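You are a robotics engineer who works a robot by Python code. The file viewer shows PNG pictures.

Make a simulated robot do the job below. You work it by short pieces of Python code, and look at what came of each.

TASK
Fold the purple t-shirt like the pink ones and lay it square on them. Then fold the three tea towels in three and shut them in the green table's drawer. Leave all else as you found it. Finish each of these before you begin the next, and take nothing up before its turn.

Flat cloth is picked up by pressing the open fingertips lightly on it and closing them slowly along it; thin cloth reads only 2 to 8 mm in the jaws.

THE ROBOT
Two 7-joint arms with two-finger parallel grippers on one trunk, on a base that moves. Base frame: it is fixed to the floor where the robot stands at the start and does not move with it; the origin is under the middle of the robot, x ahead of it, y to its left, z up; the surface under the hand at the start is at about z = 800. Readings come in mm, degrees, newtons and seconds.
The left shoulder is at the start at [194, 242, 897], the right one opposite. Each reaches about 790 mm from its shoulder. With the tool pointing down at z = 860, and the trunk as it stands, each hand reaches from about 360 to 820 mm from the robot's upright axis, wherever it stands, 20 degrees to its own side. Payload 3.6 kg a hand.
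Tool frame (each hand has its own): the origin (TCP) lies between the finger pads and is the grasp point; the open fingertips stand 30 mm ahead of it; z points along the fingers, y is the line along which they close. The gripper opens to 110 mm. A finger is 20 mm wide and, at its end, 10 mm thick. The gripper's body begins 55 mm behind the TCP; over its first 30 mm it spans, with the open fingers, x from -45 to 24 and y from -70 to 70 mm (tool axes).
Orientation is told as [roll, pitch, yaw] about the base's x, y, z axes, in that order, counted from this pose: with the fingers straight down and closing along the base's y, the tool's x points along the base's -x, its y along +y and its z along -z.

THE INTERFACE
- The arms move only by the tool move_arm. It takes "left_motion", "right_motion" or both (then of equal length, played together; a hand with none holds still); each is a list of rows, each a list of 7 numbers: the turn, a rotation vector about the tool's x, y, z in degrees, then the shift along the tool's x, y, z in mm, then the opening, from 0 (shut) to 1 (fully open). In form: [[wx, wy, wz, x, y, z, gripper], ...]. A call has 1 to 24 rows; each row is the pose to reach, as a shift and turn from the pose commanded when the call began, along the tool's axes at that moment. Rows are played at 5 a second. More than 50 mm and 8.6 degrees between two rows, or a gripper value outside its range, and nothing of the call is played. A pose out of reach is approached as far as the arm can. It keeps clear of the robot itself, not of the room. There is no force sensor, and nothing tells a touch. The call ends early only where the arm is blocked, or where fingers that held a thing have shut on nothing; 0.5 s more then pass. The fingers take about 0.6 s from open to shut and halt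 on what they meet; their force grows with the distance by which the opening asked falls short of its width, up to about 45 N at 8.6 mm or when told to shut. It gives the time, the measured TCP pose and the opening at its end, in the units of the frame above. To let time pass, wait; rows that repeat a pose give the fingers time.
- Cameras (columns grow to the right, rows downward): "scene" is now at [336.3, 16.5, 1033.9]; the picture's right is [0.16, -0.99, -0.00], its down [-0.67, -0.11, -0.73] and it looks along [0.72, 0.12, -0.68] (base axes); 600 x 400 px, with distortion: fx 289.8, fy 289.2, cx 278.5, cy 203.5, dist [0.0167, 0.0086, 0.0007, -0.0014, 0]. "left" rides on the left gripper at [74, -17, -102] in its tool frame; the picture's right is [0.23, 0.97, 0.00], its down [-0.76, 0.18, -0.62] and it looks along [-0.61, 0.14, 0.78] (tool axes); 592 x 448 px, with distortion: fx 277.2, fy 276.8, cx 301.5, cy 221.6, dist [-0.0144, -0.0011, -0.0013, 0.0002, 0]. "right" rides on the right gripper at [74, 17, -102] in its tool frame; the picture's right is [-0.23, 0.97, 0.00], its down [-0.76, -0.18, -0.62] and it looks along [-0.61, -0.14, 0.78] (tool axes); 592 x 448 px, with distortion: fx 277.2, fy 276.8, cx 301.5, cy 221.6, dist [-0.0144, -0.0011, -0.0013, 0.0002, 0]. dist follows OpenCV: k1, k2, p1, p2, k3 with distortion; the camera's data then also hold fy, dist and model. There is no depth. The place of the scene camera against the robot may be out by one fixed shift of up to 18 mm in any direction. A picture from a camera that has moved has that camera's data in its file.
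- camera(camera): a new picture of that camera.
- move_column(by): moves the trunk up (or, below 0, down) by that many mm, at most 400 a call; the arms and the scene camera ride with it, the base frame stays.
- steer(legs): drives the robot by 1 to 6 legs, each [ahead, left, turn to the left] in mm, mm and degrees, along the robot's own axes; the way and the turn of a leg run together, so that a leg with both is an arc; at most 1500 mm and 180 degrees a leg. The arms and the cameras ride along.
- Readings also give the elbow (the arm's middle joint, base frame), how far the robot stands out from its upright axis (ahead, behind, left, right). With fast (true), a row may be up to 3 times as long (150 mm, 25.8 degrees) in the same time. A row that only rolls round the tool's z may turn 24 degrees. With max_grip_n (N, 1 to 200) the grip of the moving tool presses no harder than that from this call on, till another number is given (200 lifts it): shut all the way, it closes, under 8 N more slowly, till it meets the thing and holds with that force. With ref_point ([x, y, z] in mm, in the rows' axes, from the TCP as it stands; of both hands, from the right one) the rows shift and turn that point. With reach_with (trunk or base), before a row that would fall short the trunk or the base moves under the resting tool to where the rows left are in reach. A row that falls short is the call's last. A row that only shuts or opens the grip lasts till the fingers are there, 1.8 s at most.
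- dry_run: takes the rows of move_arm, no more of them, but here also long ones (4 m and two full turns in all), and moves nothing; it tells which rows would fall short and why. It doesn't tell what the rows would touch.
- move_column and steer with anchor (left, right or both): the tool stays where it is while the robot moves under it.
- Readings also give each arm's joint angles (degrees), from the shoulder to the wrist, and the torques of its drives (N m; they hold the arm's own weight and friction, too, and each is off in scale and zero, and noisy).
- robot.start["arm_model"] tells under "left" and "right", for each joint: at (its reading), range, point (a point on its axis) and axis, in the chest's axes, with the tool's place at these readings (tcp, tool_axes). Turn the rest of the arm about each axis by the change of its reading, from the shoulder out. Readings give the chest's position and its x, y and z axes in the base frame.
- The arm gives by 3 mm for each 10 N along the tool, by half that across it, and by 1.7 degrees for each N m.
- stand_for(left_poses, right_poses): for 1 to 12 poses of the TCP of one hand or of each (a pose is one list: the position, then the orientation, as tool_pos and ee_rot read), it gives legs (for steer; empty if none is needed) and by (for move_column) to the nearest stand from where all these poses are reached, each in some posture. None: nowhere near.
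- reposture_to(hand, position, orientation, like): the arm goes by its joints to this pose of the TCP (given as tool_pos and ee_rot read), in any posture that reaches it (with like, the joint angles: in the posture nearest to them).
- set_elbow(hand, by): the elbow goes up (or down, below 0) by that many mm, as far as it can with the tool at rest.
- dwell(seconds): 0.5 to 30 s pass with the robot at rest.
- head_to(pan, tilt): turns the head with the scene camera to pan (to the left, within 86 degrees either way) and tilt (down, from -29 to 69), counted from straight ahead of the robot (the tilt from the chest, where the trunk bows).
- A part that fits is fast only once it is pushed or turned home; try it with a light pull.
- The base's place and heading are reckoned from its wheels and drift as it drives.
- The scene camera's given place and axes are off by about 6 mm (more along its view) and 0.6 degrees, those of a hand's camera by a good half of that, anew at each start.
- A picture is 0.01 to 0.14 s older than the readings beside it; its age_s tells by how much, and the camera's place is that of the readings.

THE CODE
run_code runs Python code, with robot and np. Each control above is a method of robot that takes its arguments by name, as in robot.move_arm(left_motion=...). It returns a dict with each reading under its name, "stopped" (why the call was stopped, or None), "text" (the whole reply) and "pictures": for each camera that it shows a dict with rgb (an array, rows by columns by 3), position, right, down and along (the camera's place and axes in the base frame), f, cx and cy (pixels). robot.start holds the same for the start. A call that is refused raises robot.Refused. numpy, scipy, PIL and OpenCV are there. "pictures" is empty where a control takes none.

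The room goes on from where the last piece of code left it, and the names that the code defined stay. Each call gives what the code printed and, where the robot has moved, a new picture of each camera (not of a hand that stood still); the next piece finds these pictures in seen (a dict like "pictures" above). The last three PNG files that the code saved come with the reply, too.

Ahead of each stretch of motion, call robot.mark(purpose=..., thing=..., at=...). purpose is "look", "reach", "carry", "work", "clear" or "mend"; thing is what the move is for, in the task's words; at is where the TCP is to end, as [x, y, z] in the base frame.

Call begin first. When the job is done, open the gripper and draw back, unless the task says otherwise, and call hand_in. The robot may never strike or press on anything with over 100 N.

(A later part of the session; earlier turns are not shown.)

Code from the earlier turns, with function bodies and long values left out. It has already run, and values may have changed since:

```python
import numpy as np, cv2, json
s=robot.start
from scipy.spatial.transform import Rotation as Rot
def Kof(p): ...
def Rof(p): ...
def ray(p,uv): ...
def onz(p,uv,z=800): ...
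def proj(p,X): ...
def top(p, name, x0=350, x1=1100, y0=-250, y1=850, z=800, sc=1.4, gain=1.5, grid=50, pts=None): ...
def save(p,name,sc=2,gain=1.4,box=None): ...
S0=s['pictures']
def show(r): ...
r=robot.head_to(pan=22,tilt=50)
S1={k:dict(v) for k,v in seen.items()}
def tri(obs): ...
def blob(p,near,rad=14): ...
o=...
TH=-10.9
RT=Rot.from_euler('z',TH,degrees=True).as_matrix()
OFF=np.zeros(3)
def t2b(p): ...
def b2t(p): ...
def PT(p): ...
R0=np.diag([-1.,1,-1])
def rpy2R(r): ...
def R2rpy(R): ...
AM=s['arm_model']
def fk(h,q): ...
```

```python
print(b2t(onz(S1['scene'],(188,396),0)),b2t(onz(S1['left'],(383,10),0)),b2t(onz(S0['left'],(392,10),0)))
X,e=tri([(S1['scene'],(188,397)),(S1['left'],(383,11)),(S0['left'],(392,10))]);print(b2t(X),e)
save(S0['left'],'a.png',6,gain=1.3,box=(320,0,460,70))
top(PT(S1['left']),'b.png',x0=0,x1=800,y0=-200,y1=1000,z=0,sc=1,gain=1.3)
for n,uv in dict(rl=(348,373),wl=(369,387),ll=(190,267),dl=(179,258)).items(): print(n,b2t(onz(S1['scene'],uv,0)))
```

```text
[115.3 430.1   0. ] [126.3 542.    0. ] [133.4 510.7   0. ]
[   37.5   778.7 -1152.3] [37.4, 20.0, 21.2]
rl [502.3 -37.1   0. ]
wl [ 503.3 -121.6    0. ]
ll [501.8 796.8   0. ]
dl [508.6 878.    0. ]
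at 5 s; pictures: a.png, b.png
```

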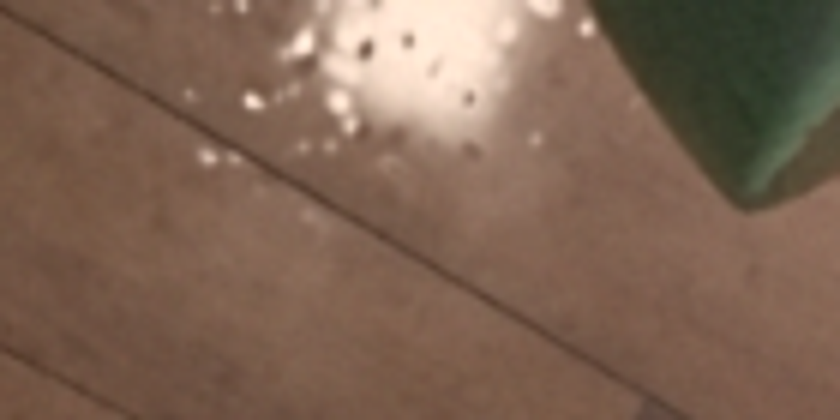

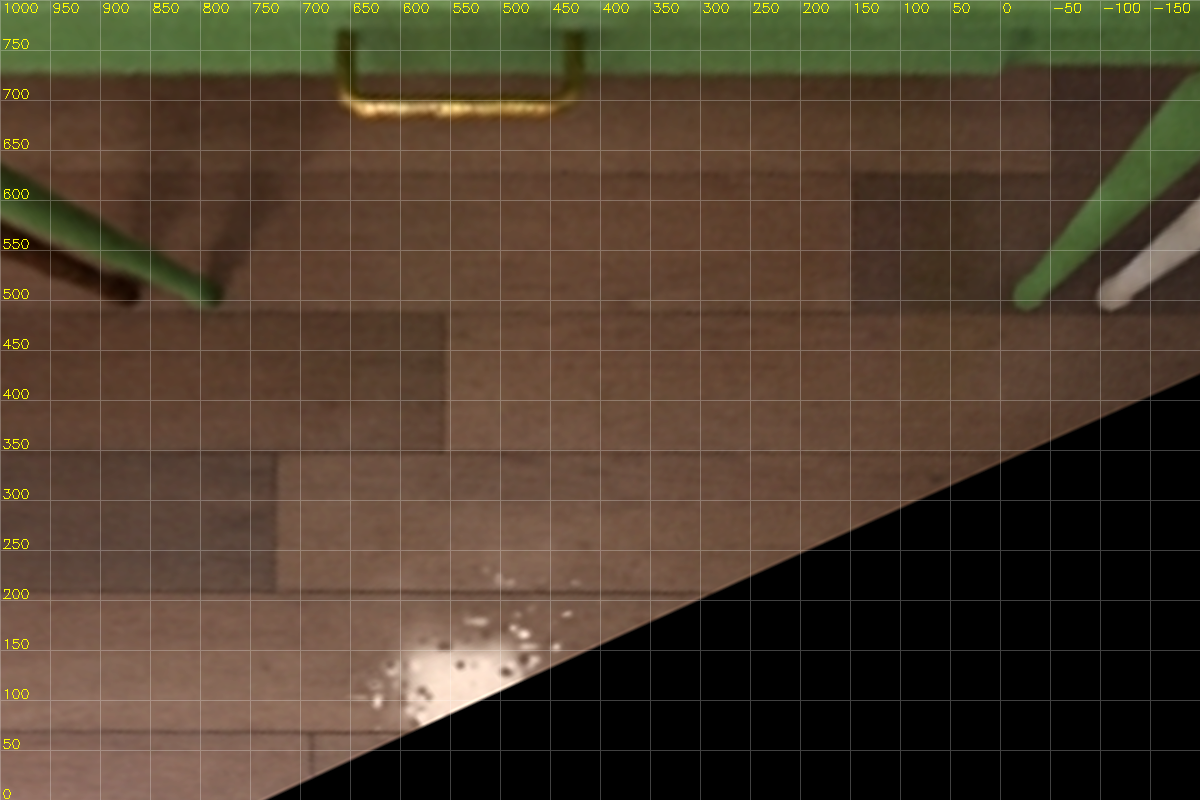

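```python
from scipy.interpolate import PchipInterpolator
H=('left','right')
def ori(yaw,tx=0,ty=0):
    # tool axes in T; fingertips lean toward (tx,ty) degrees
    Rt=Rot.from_rotvec(np.radians([ty,-tx,0])).as_matrix()
    return Rt@Rot.from_euler('z',yaw,degrees=True).as_matrix()@R0
def w2pose(w):
    R=ori(*w[3:6]); return np.array(w[:3],float)-30*R[:,2],R
def pose2w(p,R,g,yaw0=0):
    z=R[:,2]; ang=np.degrees(np.arccos(np.clip(-z[2],-1,1))); n=np.hypot(z[0],z[1])
    tx,ty=(ang*z[0]/n,ang*z[1]/n) if n>1e-9 else (0,0)
    M=Rot.from_rotvec(np.radians([ty,-tx,0])).as_matrix().T@R@R0.T
    yaw=np.degrees(np.arctan2(M[1,0],M[0,0])); yaw=(yaw-yaw0+180)%360-180+yaw0
    return np.r_[p+30*z,yaw,tx,ty,g]
LAST=r
CMD={}
def meas(h,rr=None):
    rr=rr or LAST
    return pose2w(b2t(rr[h+'_tool_pos']),RT.T@rpy2R(rr[h+'_ee_rot']),rr[h+'_grip_width'],CMD[h][3] if h in CMD else 0)
def sync(h=None):
    for k in ([h] if h else H):
        g=CMD[k][6] if k in CMD else 110
        CMD[k]=meas(k); CMD[k][6]=g
sync()
def stepsize(a,b):
    pa,Ra=w2pose(a);pb,Rb=w2pose(b)
    return np.linalg.norm(pb-pa),np.degrees(Rot.from_matrix(Ra.T@Rb).magnitude())
def plan(W,v=42,av=7.5,n=None,start=None):
    # W: {hand:[waypoints]}; v mm per row (scalar or per segment)
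    start=start or CMD
    K=len(next(iter(W.values())))
    A={h:np.array([start[h]]+[list(w) for w in W[h]],float) for h in W}
    vs=np.broadcast_to(v,K)
    ns=[]
    for i in range(K):
        m=1
        for h in W:
            pts=np.linspace(A[h][i],A[h][i+1],7)
            d=np.sum([stepsize(pts[j],pts[j+1]) for j in range(6)],axis=0)
            m=max(m,int(np.ceil(d[0]/vs[i]-1e-6)),int(np.ceil(d[1]/av-1e-6)))
        if n is not None and n[i]: m=max(m,n[i])
        ns.append(m)
    for it in range(60):
        t=np.r_[0,np.cumsum(ns)]
        P={h:PchipInterpolator(t,A[h])(np.arange(t[-1]+1)) for h in W}
        bad=set()
        for h in W:
            for j in range(t[-1]):
                d,a=stepsize(P[h][j],P[h][j+1])
                if d>49.5 or a>8.5: bad.add(np.searchsorted(t,j,side='right')-1)
        if not bad: break
        for b in bad: ns[b]+=1
    return {h:P[h][1:] for h in W}
def rows(w0,ws):
    p0,Rr=w2pose(w0);out=[]
    for w in ws:
        p,R=w2pose(w)
        out.append([float(x) for x in np.r_[Rot.from_matrix(Rr.T@R).as_rotvec(degrees=True),Rr.T@(p-p0),np.clip(w[6]/110,0,1)]])
    return out
def status(rr=None):
    rr=rr or LAST
    for h in H: print(h,'cmd',CMD[h],'meas',meas(h,rr),'q',np.round(rr[h+'_joint angles']).astype(int),'tq',rr[h+'_joint torques'][:4])
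    b=rr['robot x, y, heading']; print('base',b2t([b[0],b[1],0])[:2],round(b[2]-TH,1),'trunk',rr['trunk travel left (down, up)'],'t',rr['t'],'stopped',rr['stopped'])
def play(P,quiet=False,**kw):
    global LAST
    N=len(next(iter(P.values()))); nc=int(np.ceil(N/24)); idx=np.array_split(np.arange(N),nc)
    for ii in idx:
        a={h+'_motion':rows(CMD[h],P[h][ii]) for h in P}
        LAST=robot.move_arm(**a,**kw)
        for h in P: CMD[h]=np.array(P[h][ii[-1]])
        err=max(np.linalg.norm(meas(h)[:3]-CMD[h][:3]) for h in P)
        if LAST['stopped'] or err>15:
            print('!!',LAST['text'])
            for h in P: sync(h)
            status(); raise RuntimeError('stopped')
    if not quiet: status()
    return LAST
def go(L=None,R=None,v=42,av=7.5,n=None,quiet=False,**kw):
    W={h:w for h,w in zip(H,(L,R)) if w is not None}
    return play(plan(W,v,av,n),quiet,**kw)
def dry(L=None,R=None,**kw):
    W={h:w for h,w in zip(H,(L,R)) if w is not None}
    P=plan(W);N=len(next(iter(P.values()))); ii=np.unique(np.round(np.linspace(0,N-1,min(N,24))).astype(int))
    rr=robot.dry_run(**{h+'_motion':rows(CMD[h],P[h][ii]) for h in P},**kw); print(rr['text']); return {h:P[h][ii] for h in P}
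def mark(purpose,thing,w):
    p=w2pose(w)[0] if len(w)>3 else np.array(w,float)
    robot.mark(purpose=purpose,thing=thing,at=[float(x) for x in t2b(p)])
# offline IK
def chest(stand,tau):
    pit=np.radians(max(0,30.85-0.0765*tau)); Rz=Rot.from_euler('z',stand[2],degrees=True).as_matrix()
    return np.array([stand[0],stand[1],0])+Rz@np.array([353*np.sin(pit),0,886+tau]),Rz@Rot.from_euler('y',pit).as_matrix()
_AX={h:np.array(AM[h]['axis'])/np.linalg.norm(AM[h]['axis'],axis=1)[:,None] for h in H}
def fkj(h,q):
    m=AM[h];R=np.eye(3);t=np.zeros(3);P=[];A=[]
    for i in range(7):
        a=_AX[h][i];p=np.array(m['point'][i]);P.append(R@p+t);A.append(R@a)
        Ri=cv2.Rodrigues(a*np.radians(q[i]-m['at'][i]))[0]
        t=R@(p-Ri@p)+t;R=R@Ri
    e=R@np.array(m['tcp'])+t;P=np.array(P);A=np.array(A)
    return e,R@np.array(m['tool_axes']).T,P,np.r_[np.cross(A,e-P).T,200*A.T]
def ik(h,w,q,stand,tau,it=40):
    c,C=chest(stand,tau);p,R=w2pose(w);p=C.T@(p-c);R=C.T@R
    lo,hi=np.array(AM[h]['range']).T;q=np.array(q,float);mid=(lo+hi)/2;half=(hi-lo)/2
    for k in range(it):
        e,Re,P,J=fkj(h,q);err=np.r_[p-e,200*Rot.from_matrix(R@Re.T).as_rotvec()]
        if k>6 and np.linalg.norm(err)<0.3: break
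        u=(q-mid)/half; wt=np.maximum(1-np.abs(u)**8,0.03); Jw=J*wt
        Ji=wt[:,None]*(Jw.T@np.linalg.inv(Jw@Jw.T+100*np.eye(6)))
        dq=Ji@err
        if k<6: dq+=(np.eye(7)-np.linalg.pinv(J)@J)@(-0.05*u**7)
        q=np.clip(q+np.degrees(np.clip(dq,-.3,.3)),lo,hi)
    return q,np.linalg.norm(err),(C@P.T).T+c
def sim(h,ws,stand,tau,q=None,start=None,pr=True):
    q=LAST[h+'_joint angles'] if q is None else q;prev=np.array(start if start is not None else ws[0],float)
    for w in ws:
        w=np.array(w,float)
        for x in np.linspace(prev,w,7)[1:]: q,e,P=ik(h,x,q,stand,tau)
        prev=w
        if pr: print(h,w[:6],'err %.0f'%e,np.round(q).astype(int),'el',np.round(P[3]),'reach %.0f'%np.linalg.norm(P[5]-P[1]))
    return q
for tau in (60,140):
  print(tau)
  for h,sg in(('left',1),('right',-1)):
    y=205+sg*140;y2=178+sg*140
    sim(h,[[600,y+50*sg,1000,0,0,0,110],[890,y,800,90*sg,0,0,30],[900,y,1000,90*sg,30,0,0],[910,y2,1275,90*sg,70,0,0],[800,y2,1100,90*sg,50,0,0],[650,y2,950,90*sg,25,0,0],[515,y2,810,90*sg,10,0,0]],(175,192,0),tau)
```

```text
60
left [ 600.  395. 1000.    0.    0.    0.] err 0 [ 160   47  -84  113 -102  144 -161] el [ 515.  644. 1099.] reach 380
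left [890. 345. 800.  90.   0.   0.] err 0 [ 126   18  -92   57 -122  118  -90] el [650. 503. 988.] reach 555
left [ 900.  345. 1000.   90.   30.    0.] err 0 [ 146   25  -90   73 -126  110  -77] el [ 605.  540. 1083.] reach 517
left [ 910.  318. 1275.   90.   70.    0.] err 0 [ 162   15  -82   56 -138   93  -76] el [ 561.  485. 1162.] reach 557
left [ 800.  318. 1100.   90.   50.    0.] err 0 [ 159   32  -84  100 -134  114  -60] el [ 554.  573. 1129.] reach 431
left [650. 318. 950.  90.  25.   0.] err 0 [ 149   37  -77  127 -117  125  -42] el [ 566.  601. 1088.] reach 319
left [515. 318. 810.  90.  10.   0.] err 38 [ 129   28  -73  144 -110  122  -11] el [ 627.  557. 1012.] reach 242
right [ 600.   15. 1000.    0.    0.    0.] err 0 [ 159   43  -83  112  -99  140 -155] el [ 528. -242. 1107.] reach 384
right [890.  65. 800. -90.   0.   0.] err 0 [ 127   14  -95   55 -118  115  -88] el [653. -99. 994.] reach 560
right [ 900.   65. 1000.  -90.   30.    0.] err 0 [ 147   21  -91   71 -124  108  -75] el [ 608. -136. 1090.] reach 522
right [ 910.   38. 1275.  -90.   70.    0.] err 0 [ 162   19  -83   59 -137   93  -77] el [ 558. -123. 1158.] reach 551
right [ 800.   38. 1100.  -90.   50.    0.] err 0 [ 158   36  -84  102 -133  114  -63] el [ 546. -210. 1120.] reach 424
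right [650.  38. 950. -90.  25.   0.] err 0 [ 150   43  -77  129 -117  125  -46] el [ 551. -243. 1079.] reach 310
right [515.  38. 810. -90.  10.   0.] err 51 [142  38 -84 144 -99 108 -15] el [ 584. -220. 1055.] reach 242
140
left [ 600.  395. 1000.    0.    0.    0.] err 0 [ 139   50  -82  120 -107  133 -153] el [ 508.  654. 1130.] reach 351
left [890. 345. 800.  90.   0.   0.] err 0 [ 110   11  -91   41 -124  109  -95] el [ 626.  465. 1021.] reach 582
left [ 900.  345. 1000.   90.   30.    0.] err 0 [ 130   26  -91   75 -128  100  -71] el [ 590.  543. 1121.] reach 513
left [ 910.  318. 1275.   90.   70.    0.] err 0 [ 150   21  -90   71 -138   85  -61] el [ 545.  518. 1215.] reach 523
left [ 800.  318. 1100.   90.   50.    0.] err 0 [ 148   34  -94  107 -133  100  -47] el [ 532.  584. 1187.] reach 404
left [650. 318. 950.  90.  25.   0.] err 0 [ 139   39  -91  132 -121  108  -32] el [ 543.  607. 1145.] reach 299
left [515. 318. 810.  90.  10.   0.] err 33 [ 122   31  -98  144 -123  103   -8] el [ 590.  572. 1075.] reach 242
right [ 600.   15. 1000.    0.    0.    0.] err 0 [ 144   46  -89  119 -100  125 -147] el [ 512. -253. 1153.] reach 355
right [890.  65. 800. -90.   0.   0.] err 0 [ 113    7  -98   38 -116  106  -93] el [ 628.  -57. 1030.] reach 587
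right [ 900.   65. 1000.  -90.   30.    0.] err 0 [ 133   22  -96   73 -123   96  -68] el [ 592. -139. 1134.] reach 518
right [ 910.   38. 1275.  -90.   70.    0.] err 0 [ 151   25  -92   73 -135   83  -62] el [ 537. -155. 1214.] reach 518
right [ 800.   38. 1100.  -90.   50.    0.] err 0 [ 149   39  -94  109 -133   99  -49] el [ 521. -222. 1180.] reach 397
right [650.  38. 950. -90.  25.   0.] err 0 [ 140   45  -91  134 -121  108  -36] el [ 525. -249. 1138.] reach 289
right [515.  38. 810. -90.  10.   0.] err 45 [ 130   38 -106  144 -117   95  -11] el [ 566. -219. 1100.] reach 242
at 5 s; pictures: none, as the robot has not moved
```

```python
def base():
    b=LAST['robot x, y, heading']; p=b2t([b[0],b[1],0]); return np.array([p[0],p[1],b[2]-TH])
def tau(): return -LAST['trunk travel left (down, up)'][0]
def drive(x,y,hd=0,**kw):
    global LAST
    b=base(); dth=hd-b[2]; a=np.radians(b[2]+dth/2)
    d=np.array([x-b[0],y-b[1]]); d=np.array([[np.cos(a),np.sin(a)],[-np.sin(a),np.cos(a)]])@d
    if abs(dth)>0.1: d=d*(np.radians(dth)/2)/np.sin(np.radians(dth)/2)
    LAST=robot.steer(legs=[[float(d[0]),float(d[1]),float(dth)]],**kw)
    if not kw.get('anchor'): sync()
    else:
        for h in H:
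            if kw['anchor'] not in (h,'both'): sync(h)
    status()
def column(to,**kw):
    global LAST
    LAST=robot.move_column(by=float(to-tau()),**kw)
    for h in H:
        if kw.get('anchor') not in (h,'both'): sync(h)
    status()
def head(pan,tilt):
    global LAST
    LAST=robot.head_to(pan=pan,tilt=tilt)
def pic(c): 
    return PT(robot.camera(camera=c)['pictures'][c])
mark('reach','purple t-shirt',[890,345,830])
drive(170,192,0)
head(0,52)
A1={c:pic(c) for c in('scene','left','right')}
top(A1['scene'],'a.png',x0=400,x1=1200,y0=-150,y1=900,sc=1.4,z=801)
```

```text
left cmd [ 522.2  406.1 1237.6    0.4   -0.5   -0.1  110. ] meas [ 522.2  406.1 1237.6    0.4   -0.5   -0.1  110. ] q [ 152   45  -95  104 -101  143 -169] tq [9.46, -2.3, 5.0, -3.65]
right cmd [ 590.    56.6 1168.8    0.     0.1    0.2  110. ] meas [ 590.    56.6 1168.8    0.     0.1    0.2  110. ] q [ 138   34  -94  101 -100  125 -156] tq [13.26, -1.5, 5.82, -1.8]
base [160.1 200.2] 0.0 trunk [-270.0, 494.0] t 7.9 stopped None
at 9 s; pictures: scene, right, left, a.png
```

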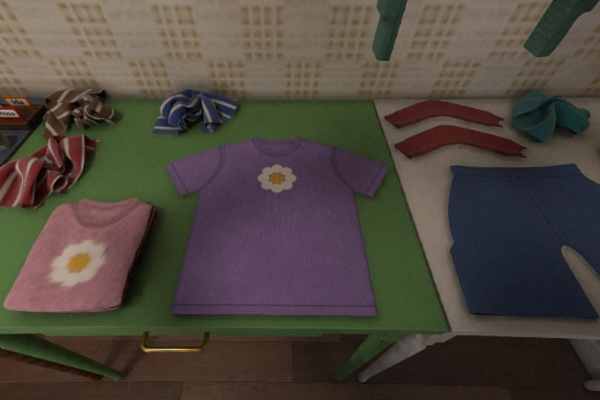

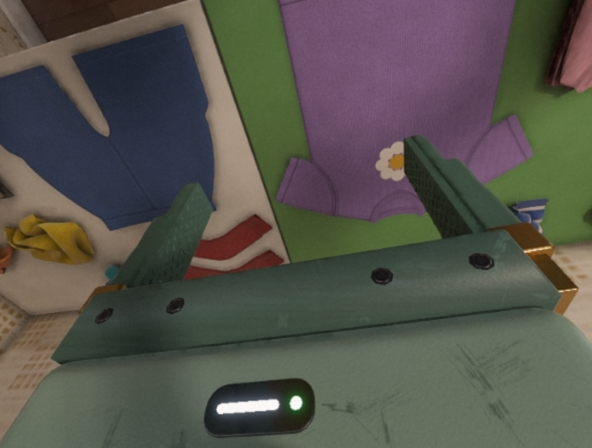

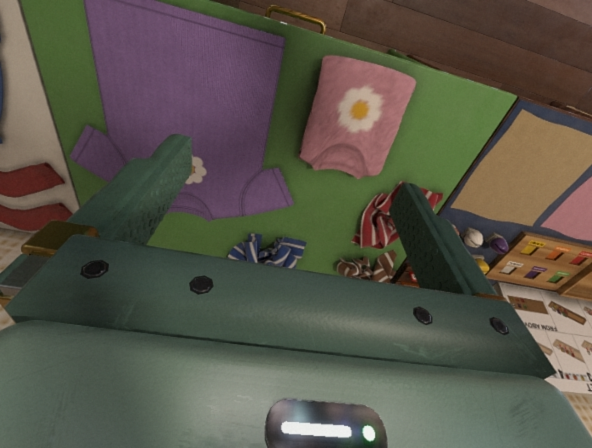

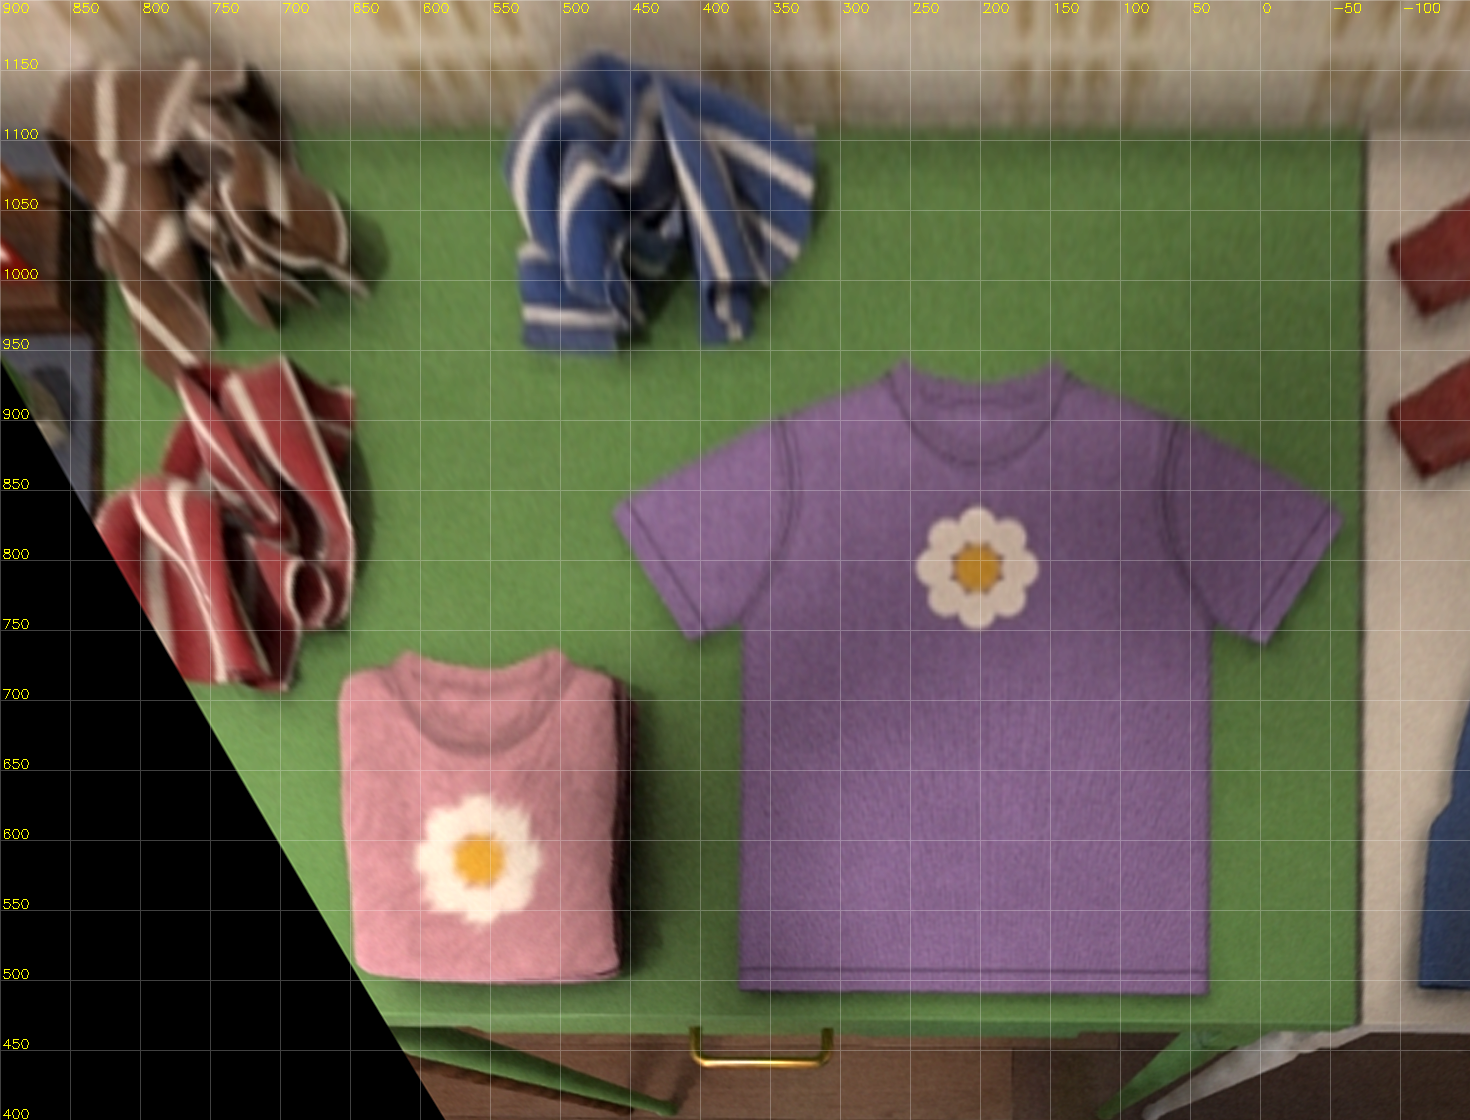

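```python
mark('reach','purple t-shirt',[870,340,830])
column(90)
L=[[800,345,900,70,0,0,55],[870,340,818,90,0,0,45]]
R=[[800,60,890,-70,0,0,55],[870,64,818,-90,0,0,45]]
dry(L,R)
```

```text
left cmd [ 520.3  406.  1058.     0.4   -0.2   -0.2  110. ] meas [ 520.3  406.  1058.     0.4   -0.2   -0.2  110. ] q [ 163   49  -81  116  -96  148 -159] tq [6.56, -2.89, 3.41, -4.22]
right cmd [588.4  56.3 990.2   0.    0.2   0.3 110. ] meas [588.4  56.3 990.2   0.    0.2   0.3 110. ] q [ 150   38  -84  115  -97  128 -144] tq [10.56, -1.13, 4.88, -1.94]
base [160.  200.2] 0.0 trunk [-90.0, 674.0] t 12.0 stopped None
every row is in reach
at 12 s; pictures: scene, right, left
```

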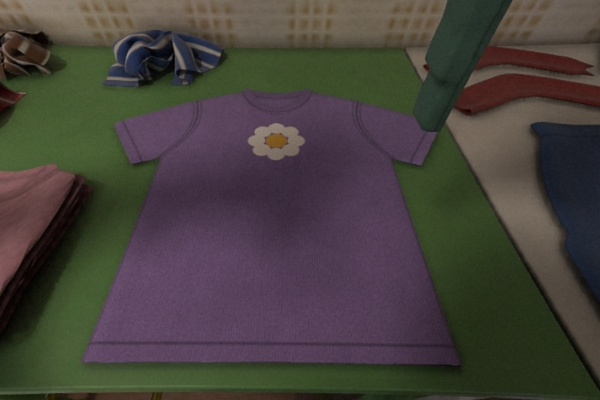

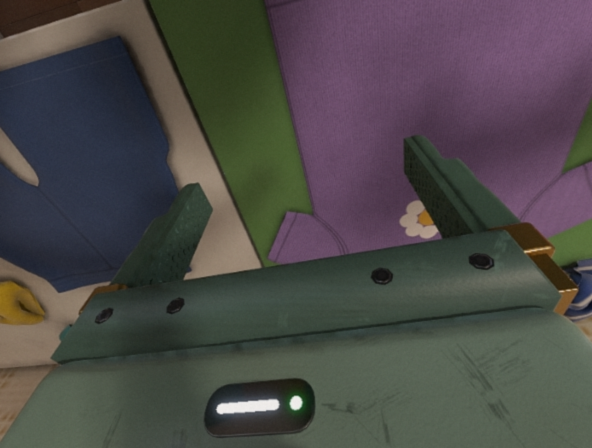

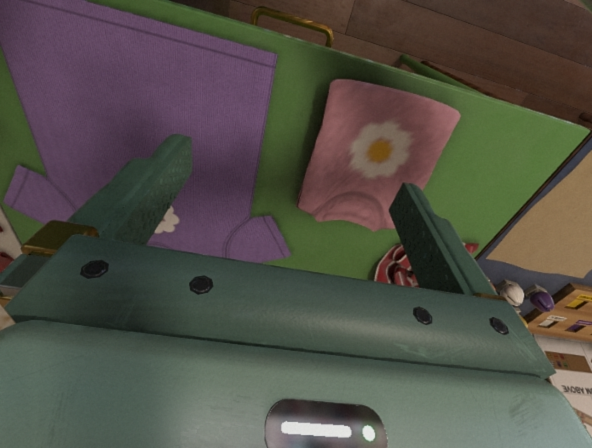

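```python
A2={c:PT(seen[c]) for c in seen}
go(L,R)
A3={c:pic(c) for c in('scene','left','right')}
top(A3['left'],'a.png',x0=780,x1=980,y0=240,y1=480,sc=4,z=802,grid=20)
top(A3['right'],'b.png',x0=780,x1=980,y0=-80,y1=160,sc=4,z=802,grid=20)
```

```text
left cmd [870. 340. 818.  90.   0.   0.  45.] meas [869.7 340.3 816.2  90.   -0.4   0.2  45. ] q [ 121   16  -91   54 -124  117  -91] tq [17.62, 1.2, 6.08, -0.27]
right cmd [870.  64. 818. -90.   0.   0.  45.] meas [870.6  62.8 816.3 -90.    0.1  -0.1  45. ] q [ 123   14  -97   53 -116  113  -88] tq [19.57, -0.04, 5.56, 0.5]
base [160.1 200.2] 0.0 trunk [-90.0, 674.0] t 15.1 stopped None
at 15 s; pictures: scene, right, left, a.png, b.png
```

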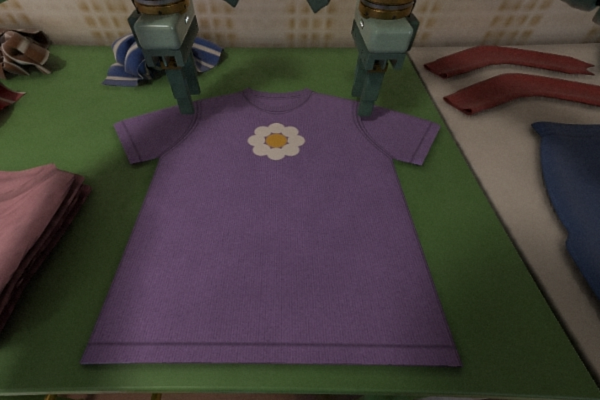

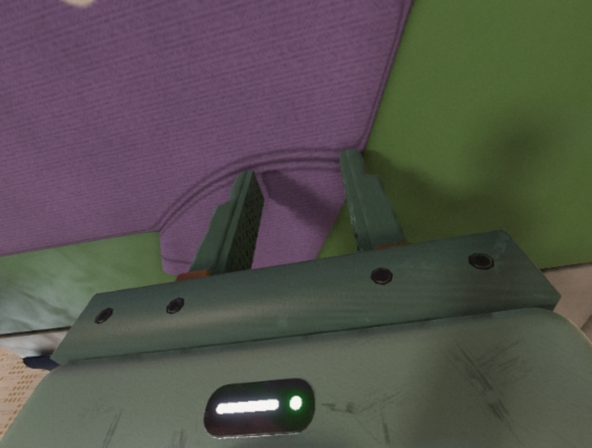

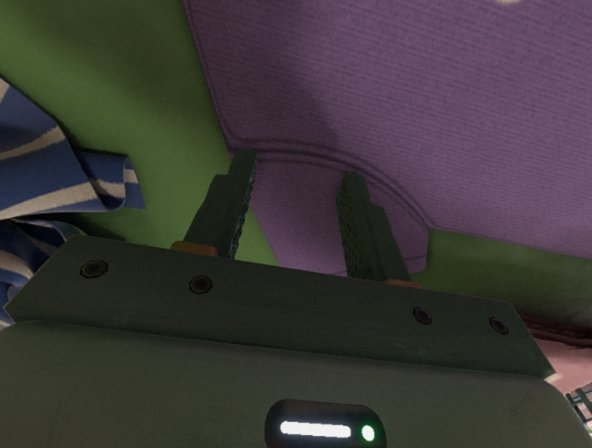

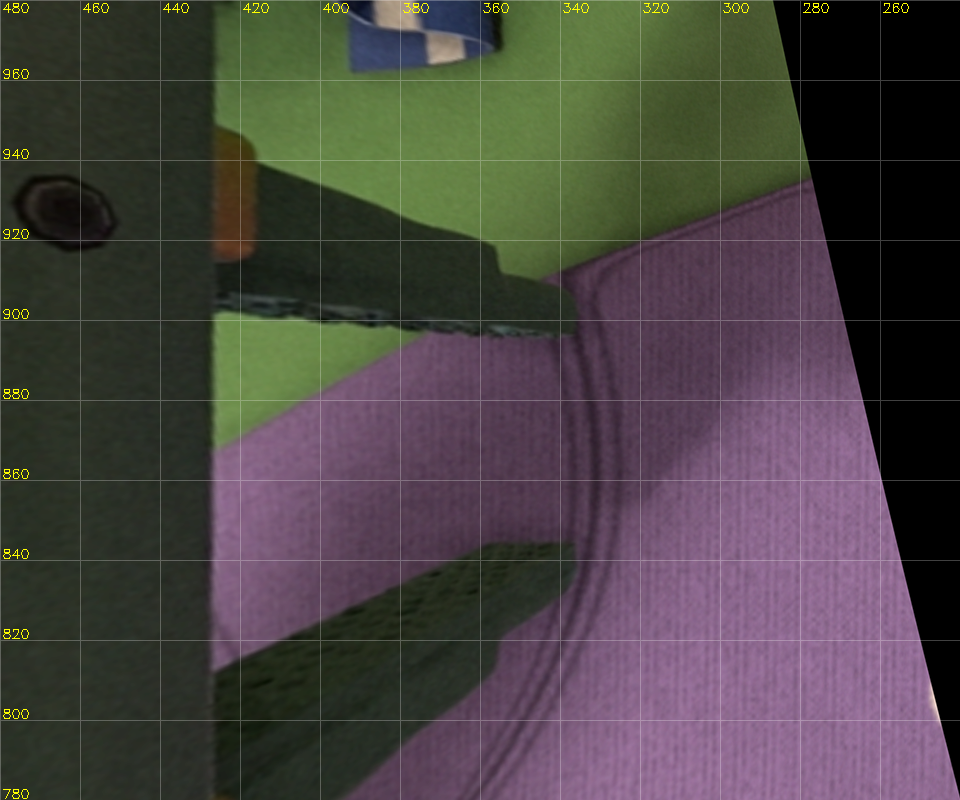

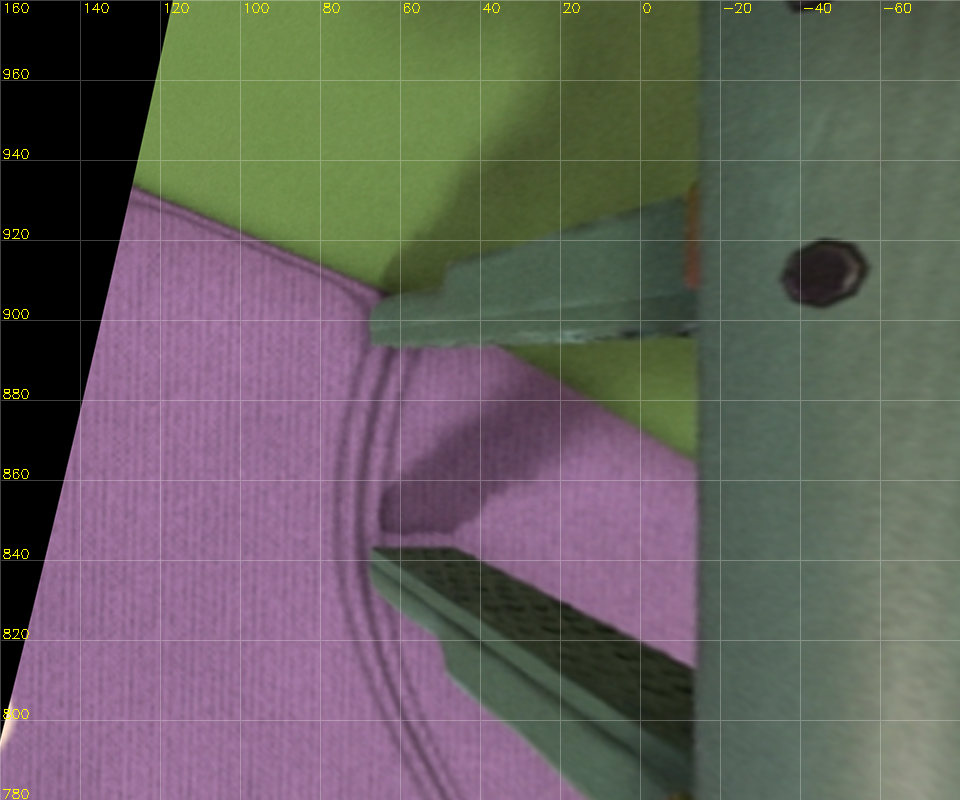

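```python
go([[875,338,801,90,0,0,45]],[[873,64,801,-90,0,0,45]],v=10)
```

```text
left cmd [875. 338. 801.  90.   0.   0.  45.] meas [875.2 338.2 799.8  89.9  -0.4   0.2  45. ] q [ 119   14  -91   52 -124  115  -91] tq [17.59, 1.01, 5.77, -0.17]
right cmd [873.  64. 801. -90.   0.   0.  45.] meas [873.8  63.5 801.2 -90.1  -0.   -0.1  45. ] q [ 122   14  -97   52 -116  111  -88] tq [17.41, -0.94, 4.45, 0.24]
base [160.1 200.2] 0.0 trunk [-90.0, 674.0] t 15.9 stopped None
at 16 s; pictures: scene, right, left
```

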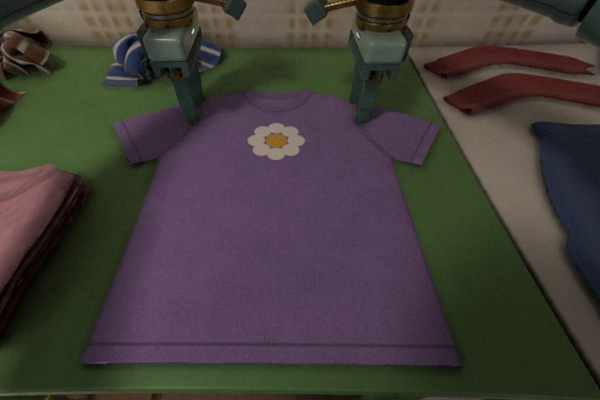

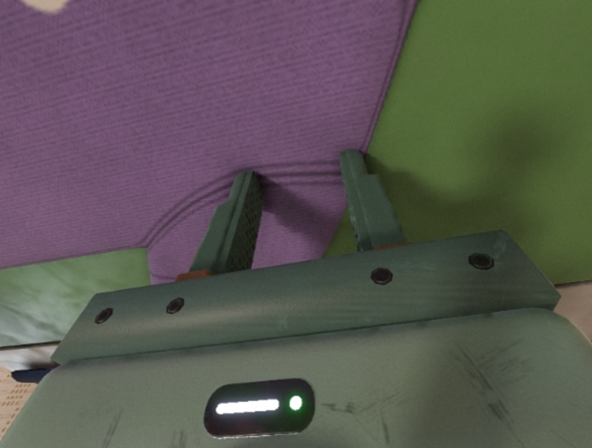

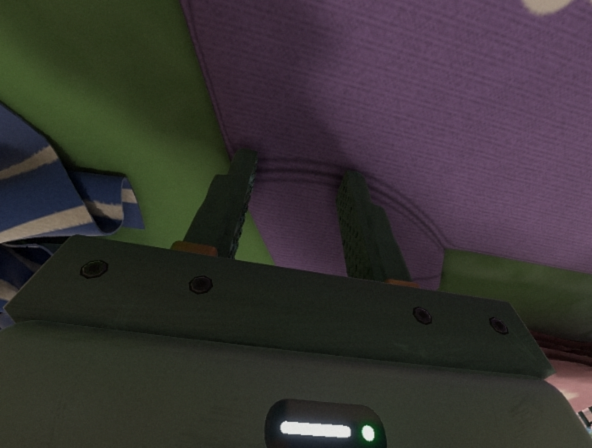

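```python
go([[875,338,797,90,0,0,45]],[[873,64,800,-90,0,0,45]],v=10)
mark('work','purple t-shirt',CMD['left'])
def W_(h,**k):
    w=np.array(CMD[h],float)
    ix=dict(x=0,y=1,z=2,yaw=3,tx=4,ty=5,g=6)
    for a,b in k.items():
        if a[0]=='d' : w[ix[a[1:]]]+=b
        else: w[ix[a]]=b
    return w
def close(hs,n=6,g=0,**kw):
    P={h:np.array([W_(h,g=x) for x in list(np.linspace(CMD[h][6],g,n+1)[1:])+[g]]) for h in hs}
    return play(P,**kw)
close(H)
```

```text
left cmd [875. 338. 797.  90.   0.   0.  45.] meas [875.2 338.2 795.4  89.9  -0.3   0.2  45. ] q [ 119   14  -91   52 -124  115  -91] tq [17.44, 0.35, 5.35, -0.81]
right cmd [873.  64. 800. -90.   0.   0.  45.] meas [873.8  63.6 801.1 -90.1   0.1  -0.1  45. ] q [ 122   14  -97   52 -116  111  -88] tq [16.17, -0.96, 4.12, 0.72]
base [160.1 200.2] 0.0 trunk [-90.0, 674.0] t 16.5 stopped None
left cmd [875. 338. 797.  90.   0.   0.   0.] meas [875.4 338.2 795.4  89.9  -0.5   0.    3.2] q [ 119   14  -91   51 -124  115  -91] tq [17.31, 1.17, 5.31, -0.5]
right cmd [873.  64. 800. -90.   0.   0.   0.] meas [874.   63.7 801.2 -89.8   0.1  -0.1   3.6] q [ 122   14  -97   52 -116  111  -88] tq [16.67, 0.34, 3.73, 0.15]
base [160.1 200.2] 0.0 trunk [-90.0, 674.0] t 18.8 stopped None
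at 19 s; pictures: scene, right, left
```

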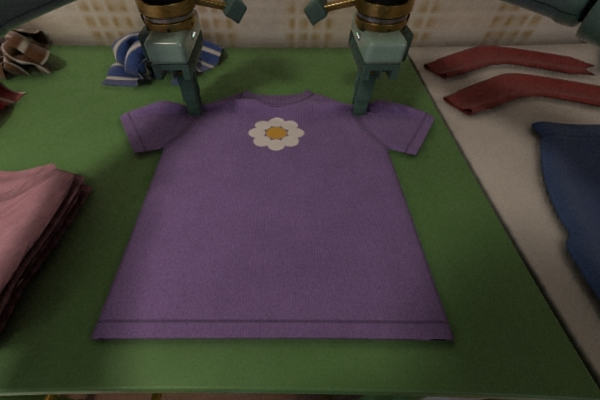

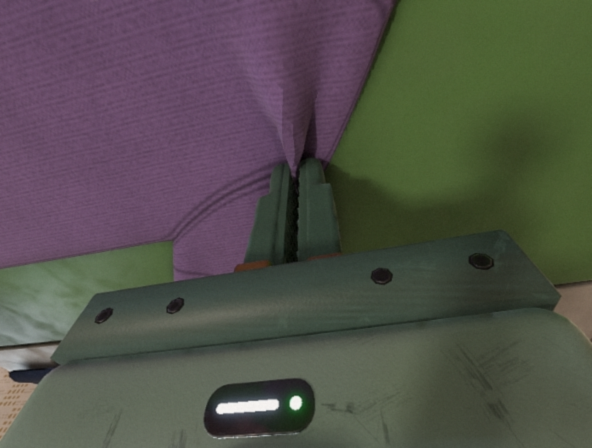

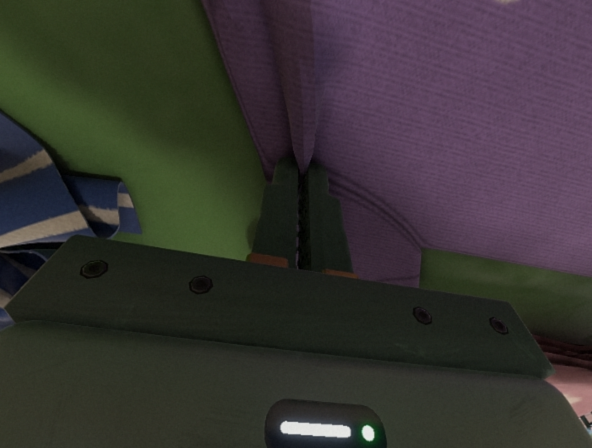

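```python
mark('work','purple t-shirt',[925,314,1200])
L=[[878,334,900,90,12,0,0],[900,322,1070,90,40,0,0],[925,314,1195,90,62,0,0]]
R=[[876,60,905,-90,12,0,0],[898,48,1075,-90,40,0,0],[923,40,1200,-90,62,0,0]]
dry(L,R)
go(L,R,v=32)
```

```text
every row is in reach
left cmd [ 925.  314. 1195.   90.   62.    0.    0.] meas [ 925.9  314.  1193.4   89.9   61.7    0.1    3.2] q [ 146   17  -79   64 -145   96  -72] tq [15.02, 1.82, 5.49, -1.96]
right cmd [ 923.   40. 1200.  -90.   62.    0.    0.] meas [ 923.5   40.6 1199.   -89.9   62.     0.3    3.4] q [ 150   23  -85   67 -136   91  -72] tq [16.38, -0.13, 5.3, -0.44]
base [160.1 200.2] 0.0 trunk [-90.0, 674.0] t 22.8 stopped None
at 23 s; pictures: scene, right, left
```

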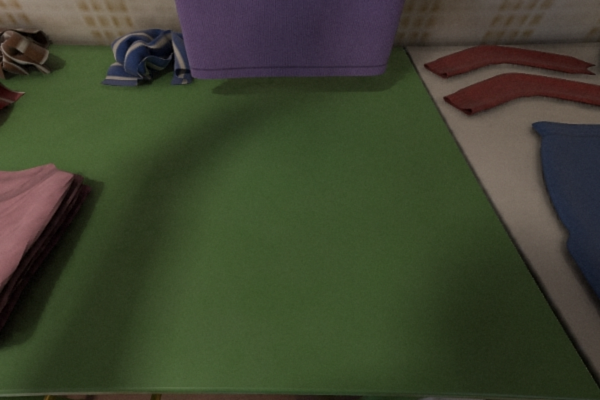

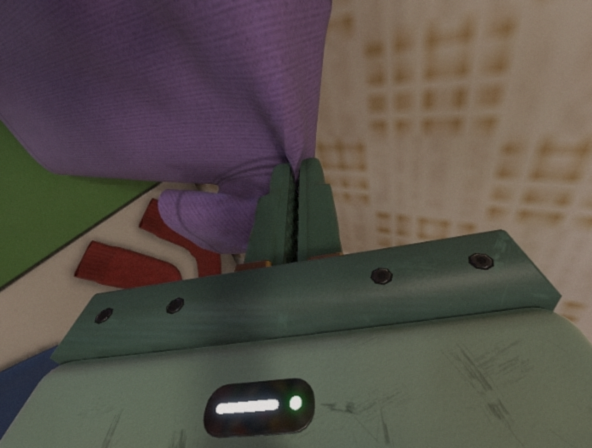

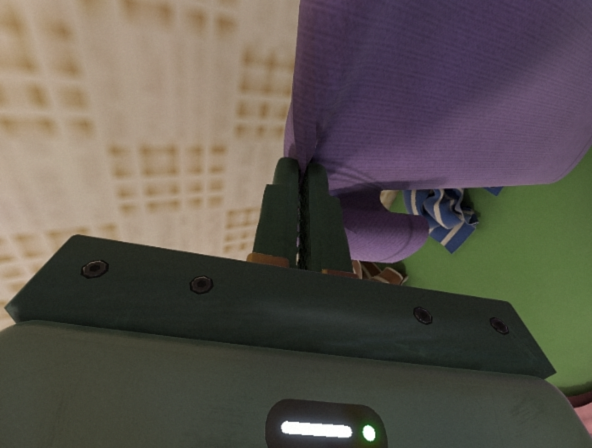

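```python
mark('work','purple t-shirt',[565,314,840])
L=[[893,314,1148,90,58,0,0],[750,314,1015,90,45,0,0]]
R=[[891,40,1153,-90,58,0,0],[748,40,1020,-90,45,0,0]]
go(L,R,v=26)
column(290,anchor='both')
dry([[650,314,910,90,32,0,0],[565,314,815,90,22,0,0]],[[648,40,915,-90,32,0,0],[563,40,820,-90,22,0,0]])
```

```text
left cmd [ 750.  314. 1015.   90.   45.    0.    0.] meas [ 750.2  313.8 1013.7   89.7   45.1   -0.     3. ] q [ 142   35  -81  118 -142  118  -49] tq [11.94, 0.21, 6.42, -3.7]
right cmd [ 748.   40. 1020.  -90.   45.    0.    0.] meas [ 748.6   39.9 1018.4  -90.2   45.1   -0.2    3.4] q [ 147   42  -86  120 -135  112  -49] tq [11.84, -2.2, 5.94, -2.2]
base [160.1 200.2] 0.0 trunk [-90.0, 674.0] t 25.7 stopped None
left cmd [ 750.  314. 1015.   90.   45.    0.    0.] meas [ 750.6  313.5 1013.    89.9   44.5    0.2    3. ] q [ 103   34  -95  113 -162   96  -34] tq [14.61, 1.51, 8.04, -0.5]
right cmd [ 748.   40. 1020.  -90.   45.    0.    0.] meas [ 748.9   40.2 1018.3  -90.1   45.    -0.2    3.4] q [ 108   41 -101  117 -157   89  -31] tq [15.62, 0.01, 7.47, 0.83]
base [160.2 200.2] 0.0 trunk [-290.0, 474.0] t 29.4 stopped None
every row is in reach
at 30 s; pictures: scene, right, left
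```

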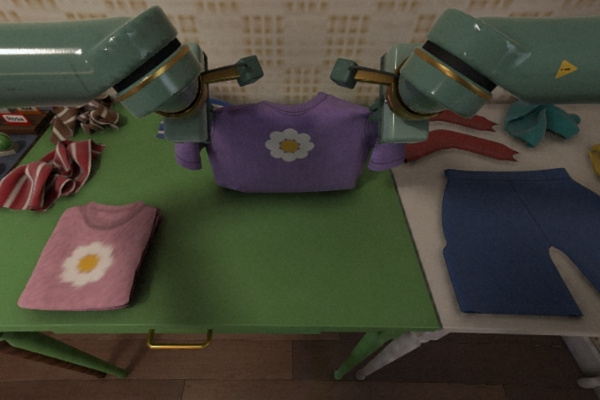

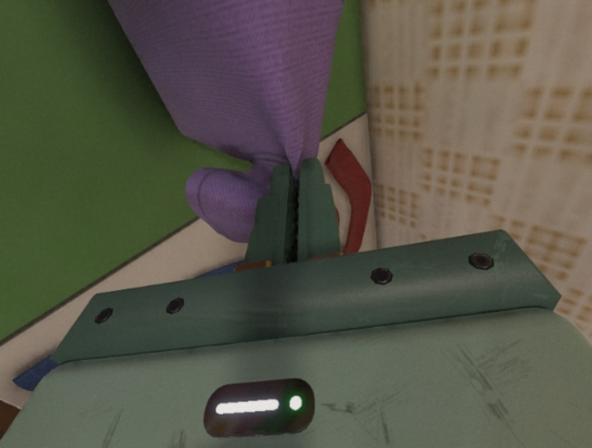

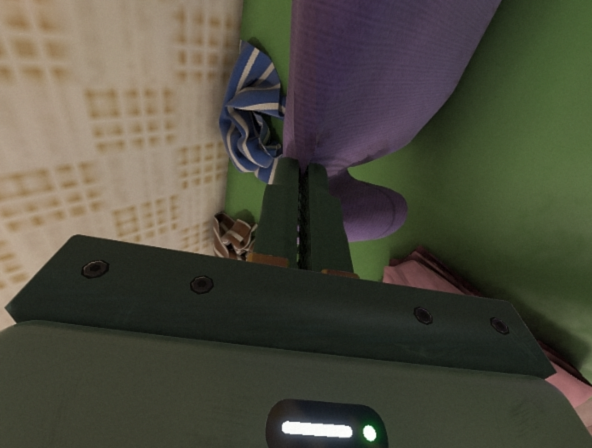

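```python
A={c:PT(seen[c]) for c in seen}
save(A['scene'],'a.png',5,gain=1.6,box=(140,60,440,220))
save(A['left'],'b.png',5,gain=1.6,box=(260,80,480,280))
save(A['right'],'c.png',5,gain=1.6,box=(140,80,360,280))
```

```text
at 30 s; pictures: a.png, b.png, c.png
```

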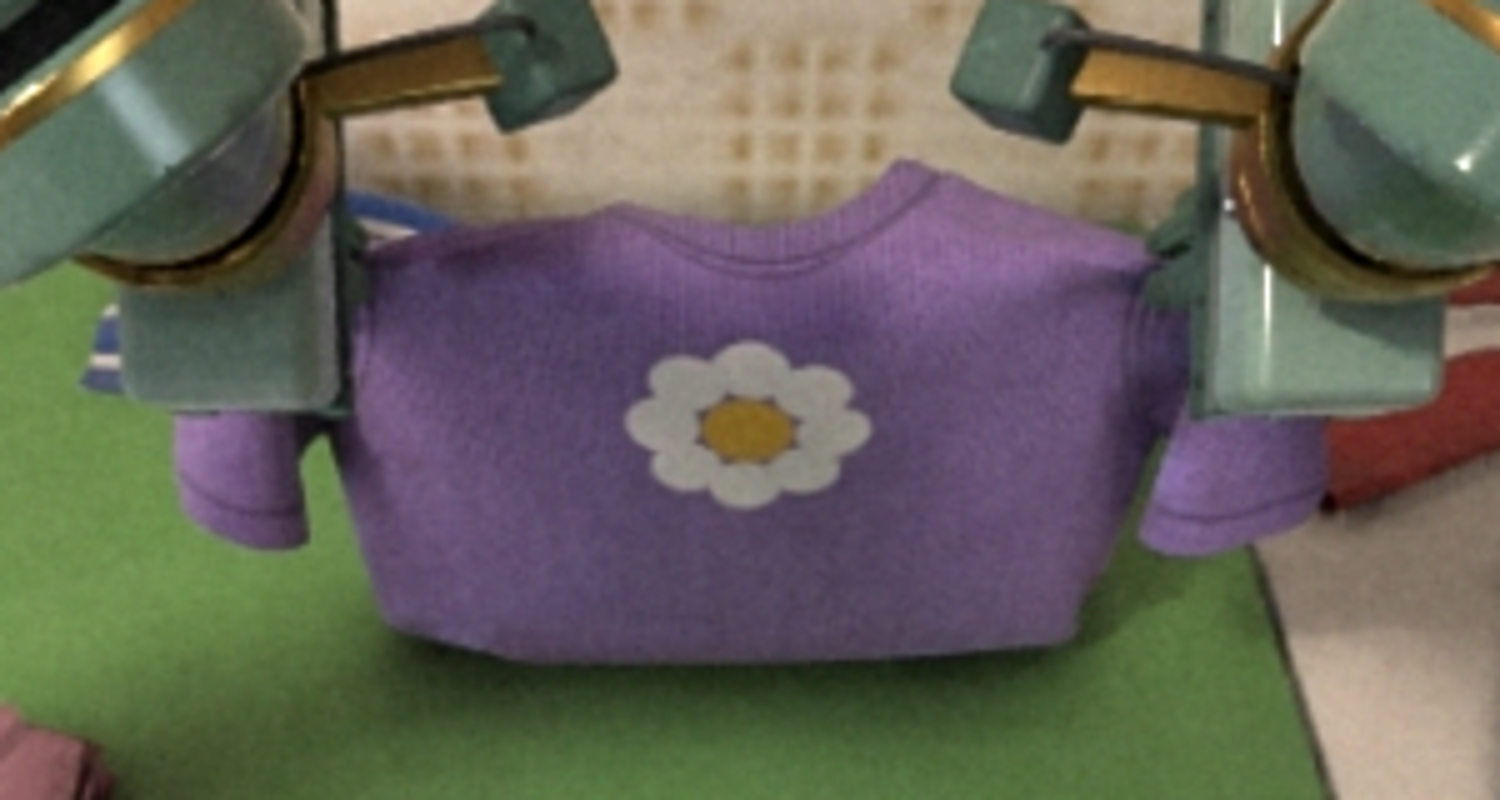

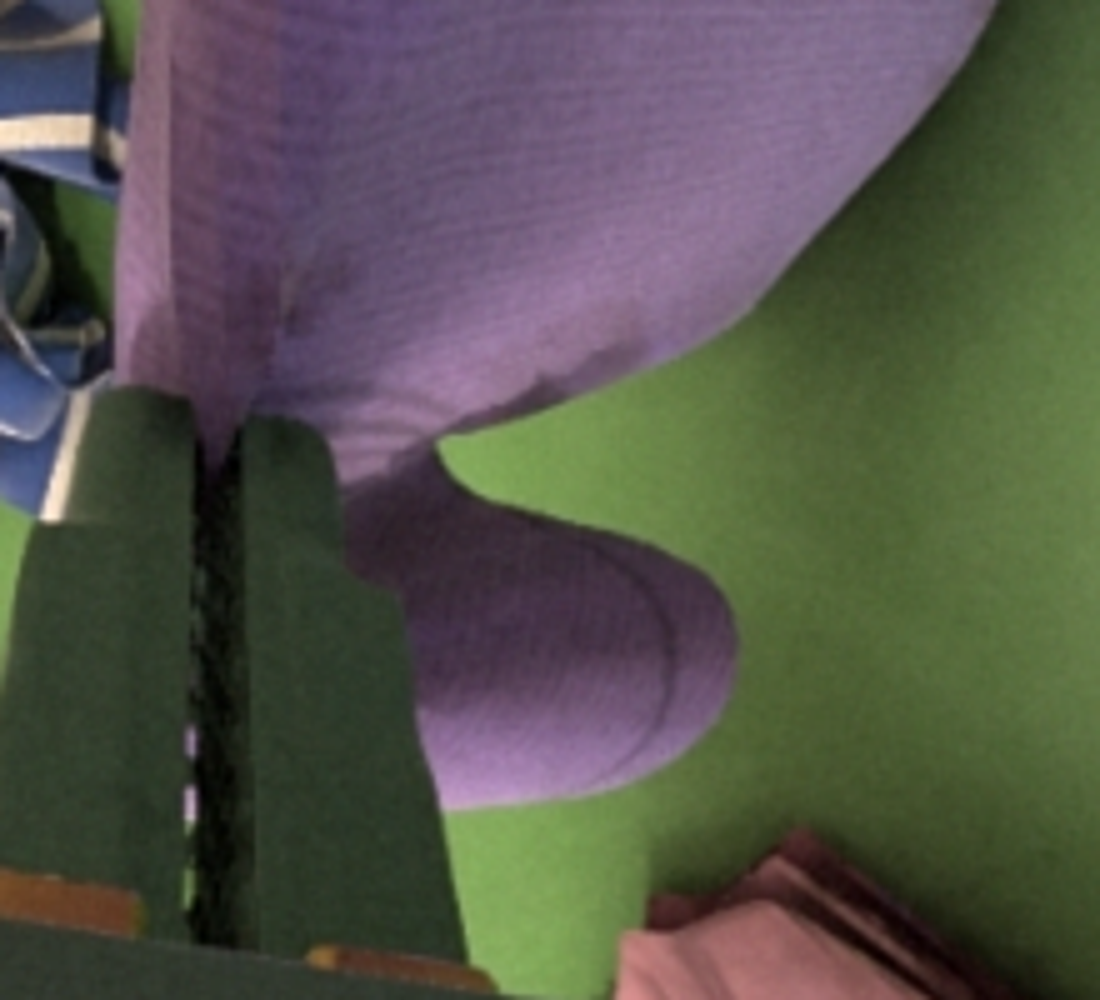

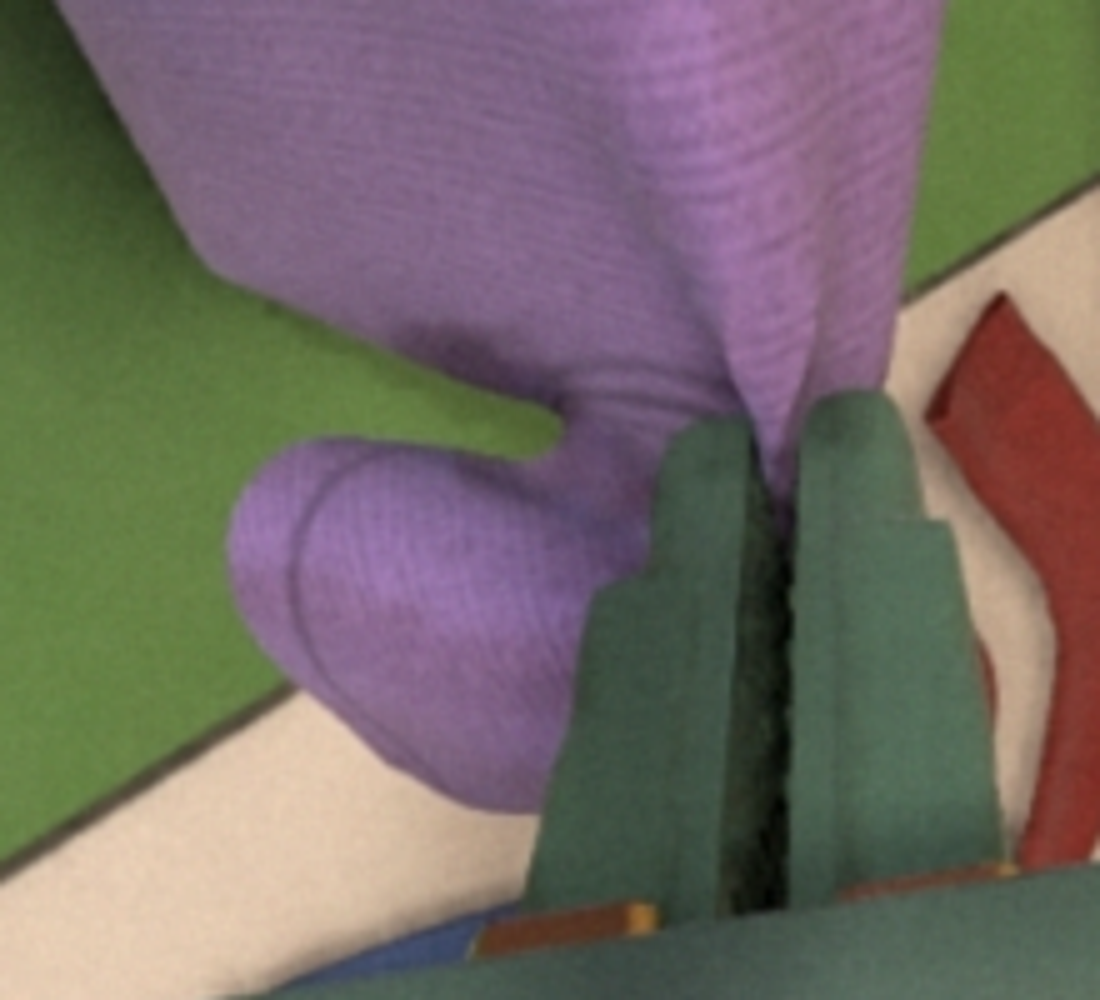

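```python
L=[[650,314,910,90,42,0,0],[565,314,815,90,38,0,0]];R=[[648,40,915,-90,42,0,0],[563,40,820,-90,38,0,0]]
dry(L,R)
sim('left',L,base(),tau(),start=CMD['left']);sim('right',R,base(),tau(),start=CMD['right'])
```

```text
left hand would fall short: row 5, 6, 7 (row 5: joint 3, 5 at its end (1 is at the shoulder); short by 7.0 mm and 0.0 degrees; another posture of the arm reaches the last pose; with reach_with the robot looks for a place from which the rows are in reach)
right hand would fall short: row 5, 6, 7 (row 5: joint 3, 5 at its end (1 is at the shoulder); short by 42.0 mm and 1.0 degrees; another posture of the arm reaches the last pose; with reach_with the robot looks for a place from which the rows are in reach)
left [650. 314. 910.  90.  42.   0.] err 0 [ 122   19 -136  128 -163   78   17] el [ 518.  523. 1273.] reach 315
left [565. 314. 815.  90.  38.   0.] err 20 [ 115    0 -147  130 -164   79   40] el [ 538.  424. 1240.] reach 308
right [648.  40. 915. -90.  42.   0.] err 2 [ 130   22 -146  132 -164   69   24] el [ 499. -142. 1304.] reach 297
right [563.  40. 820. -90.  38.   0.] err 34 [ 116   12 -147  133 -164   78   30] el [ 534.  -92. 1242.] reach 292
at 32 s; pictures: scene
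```

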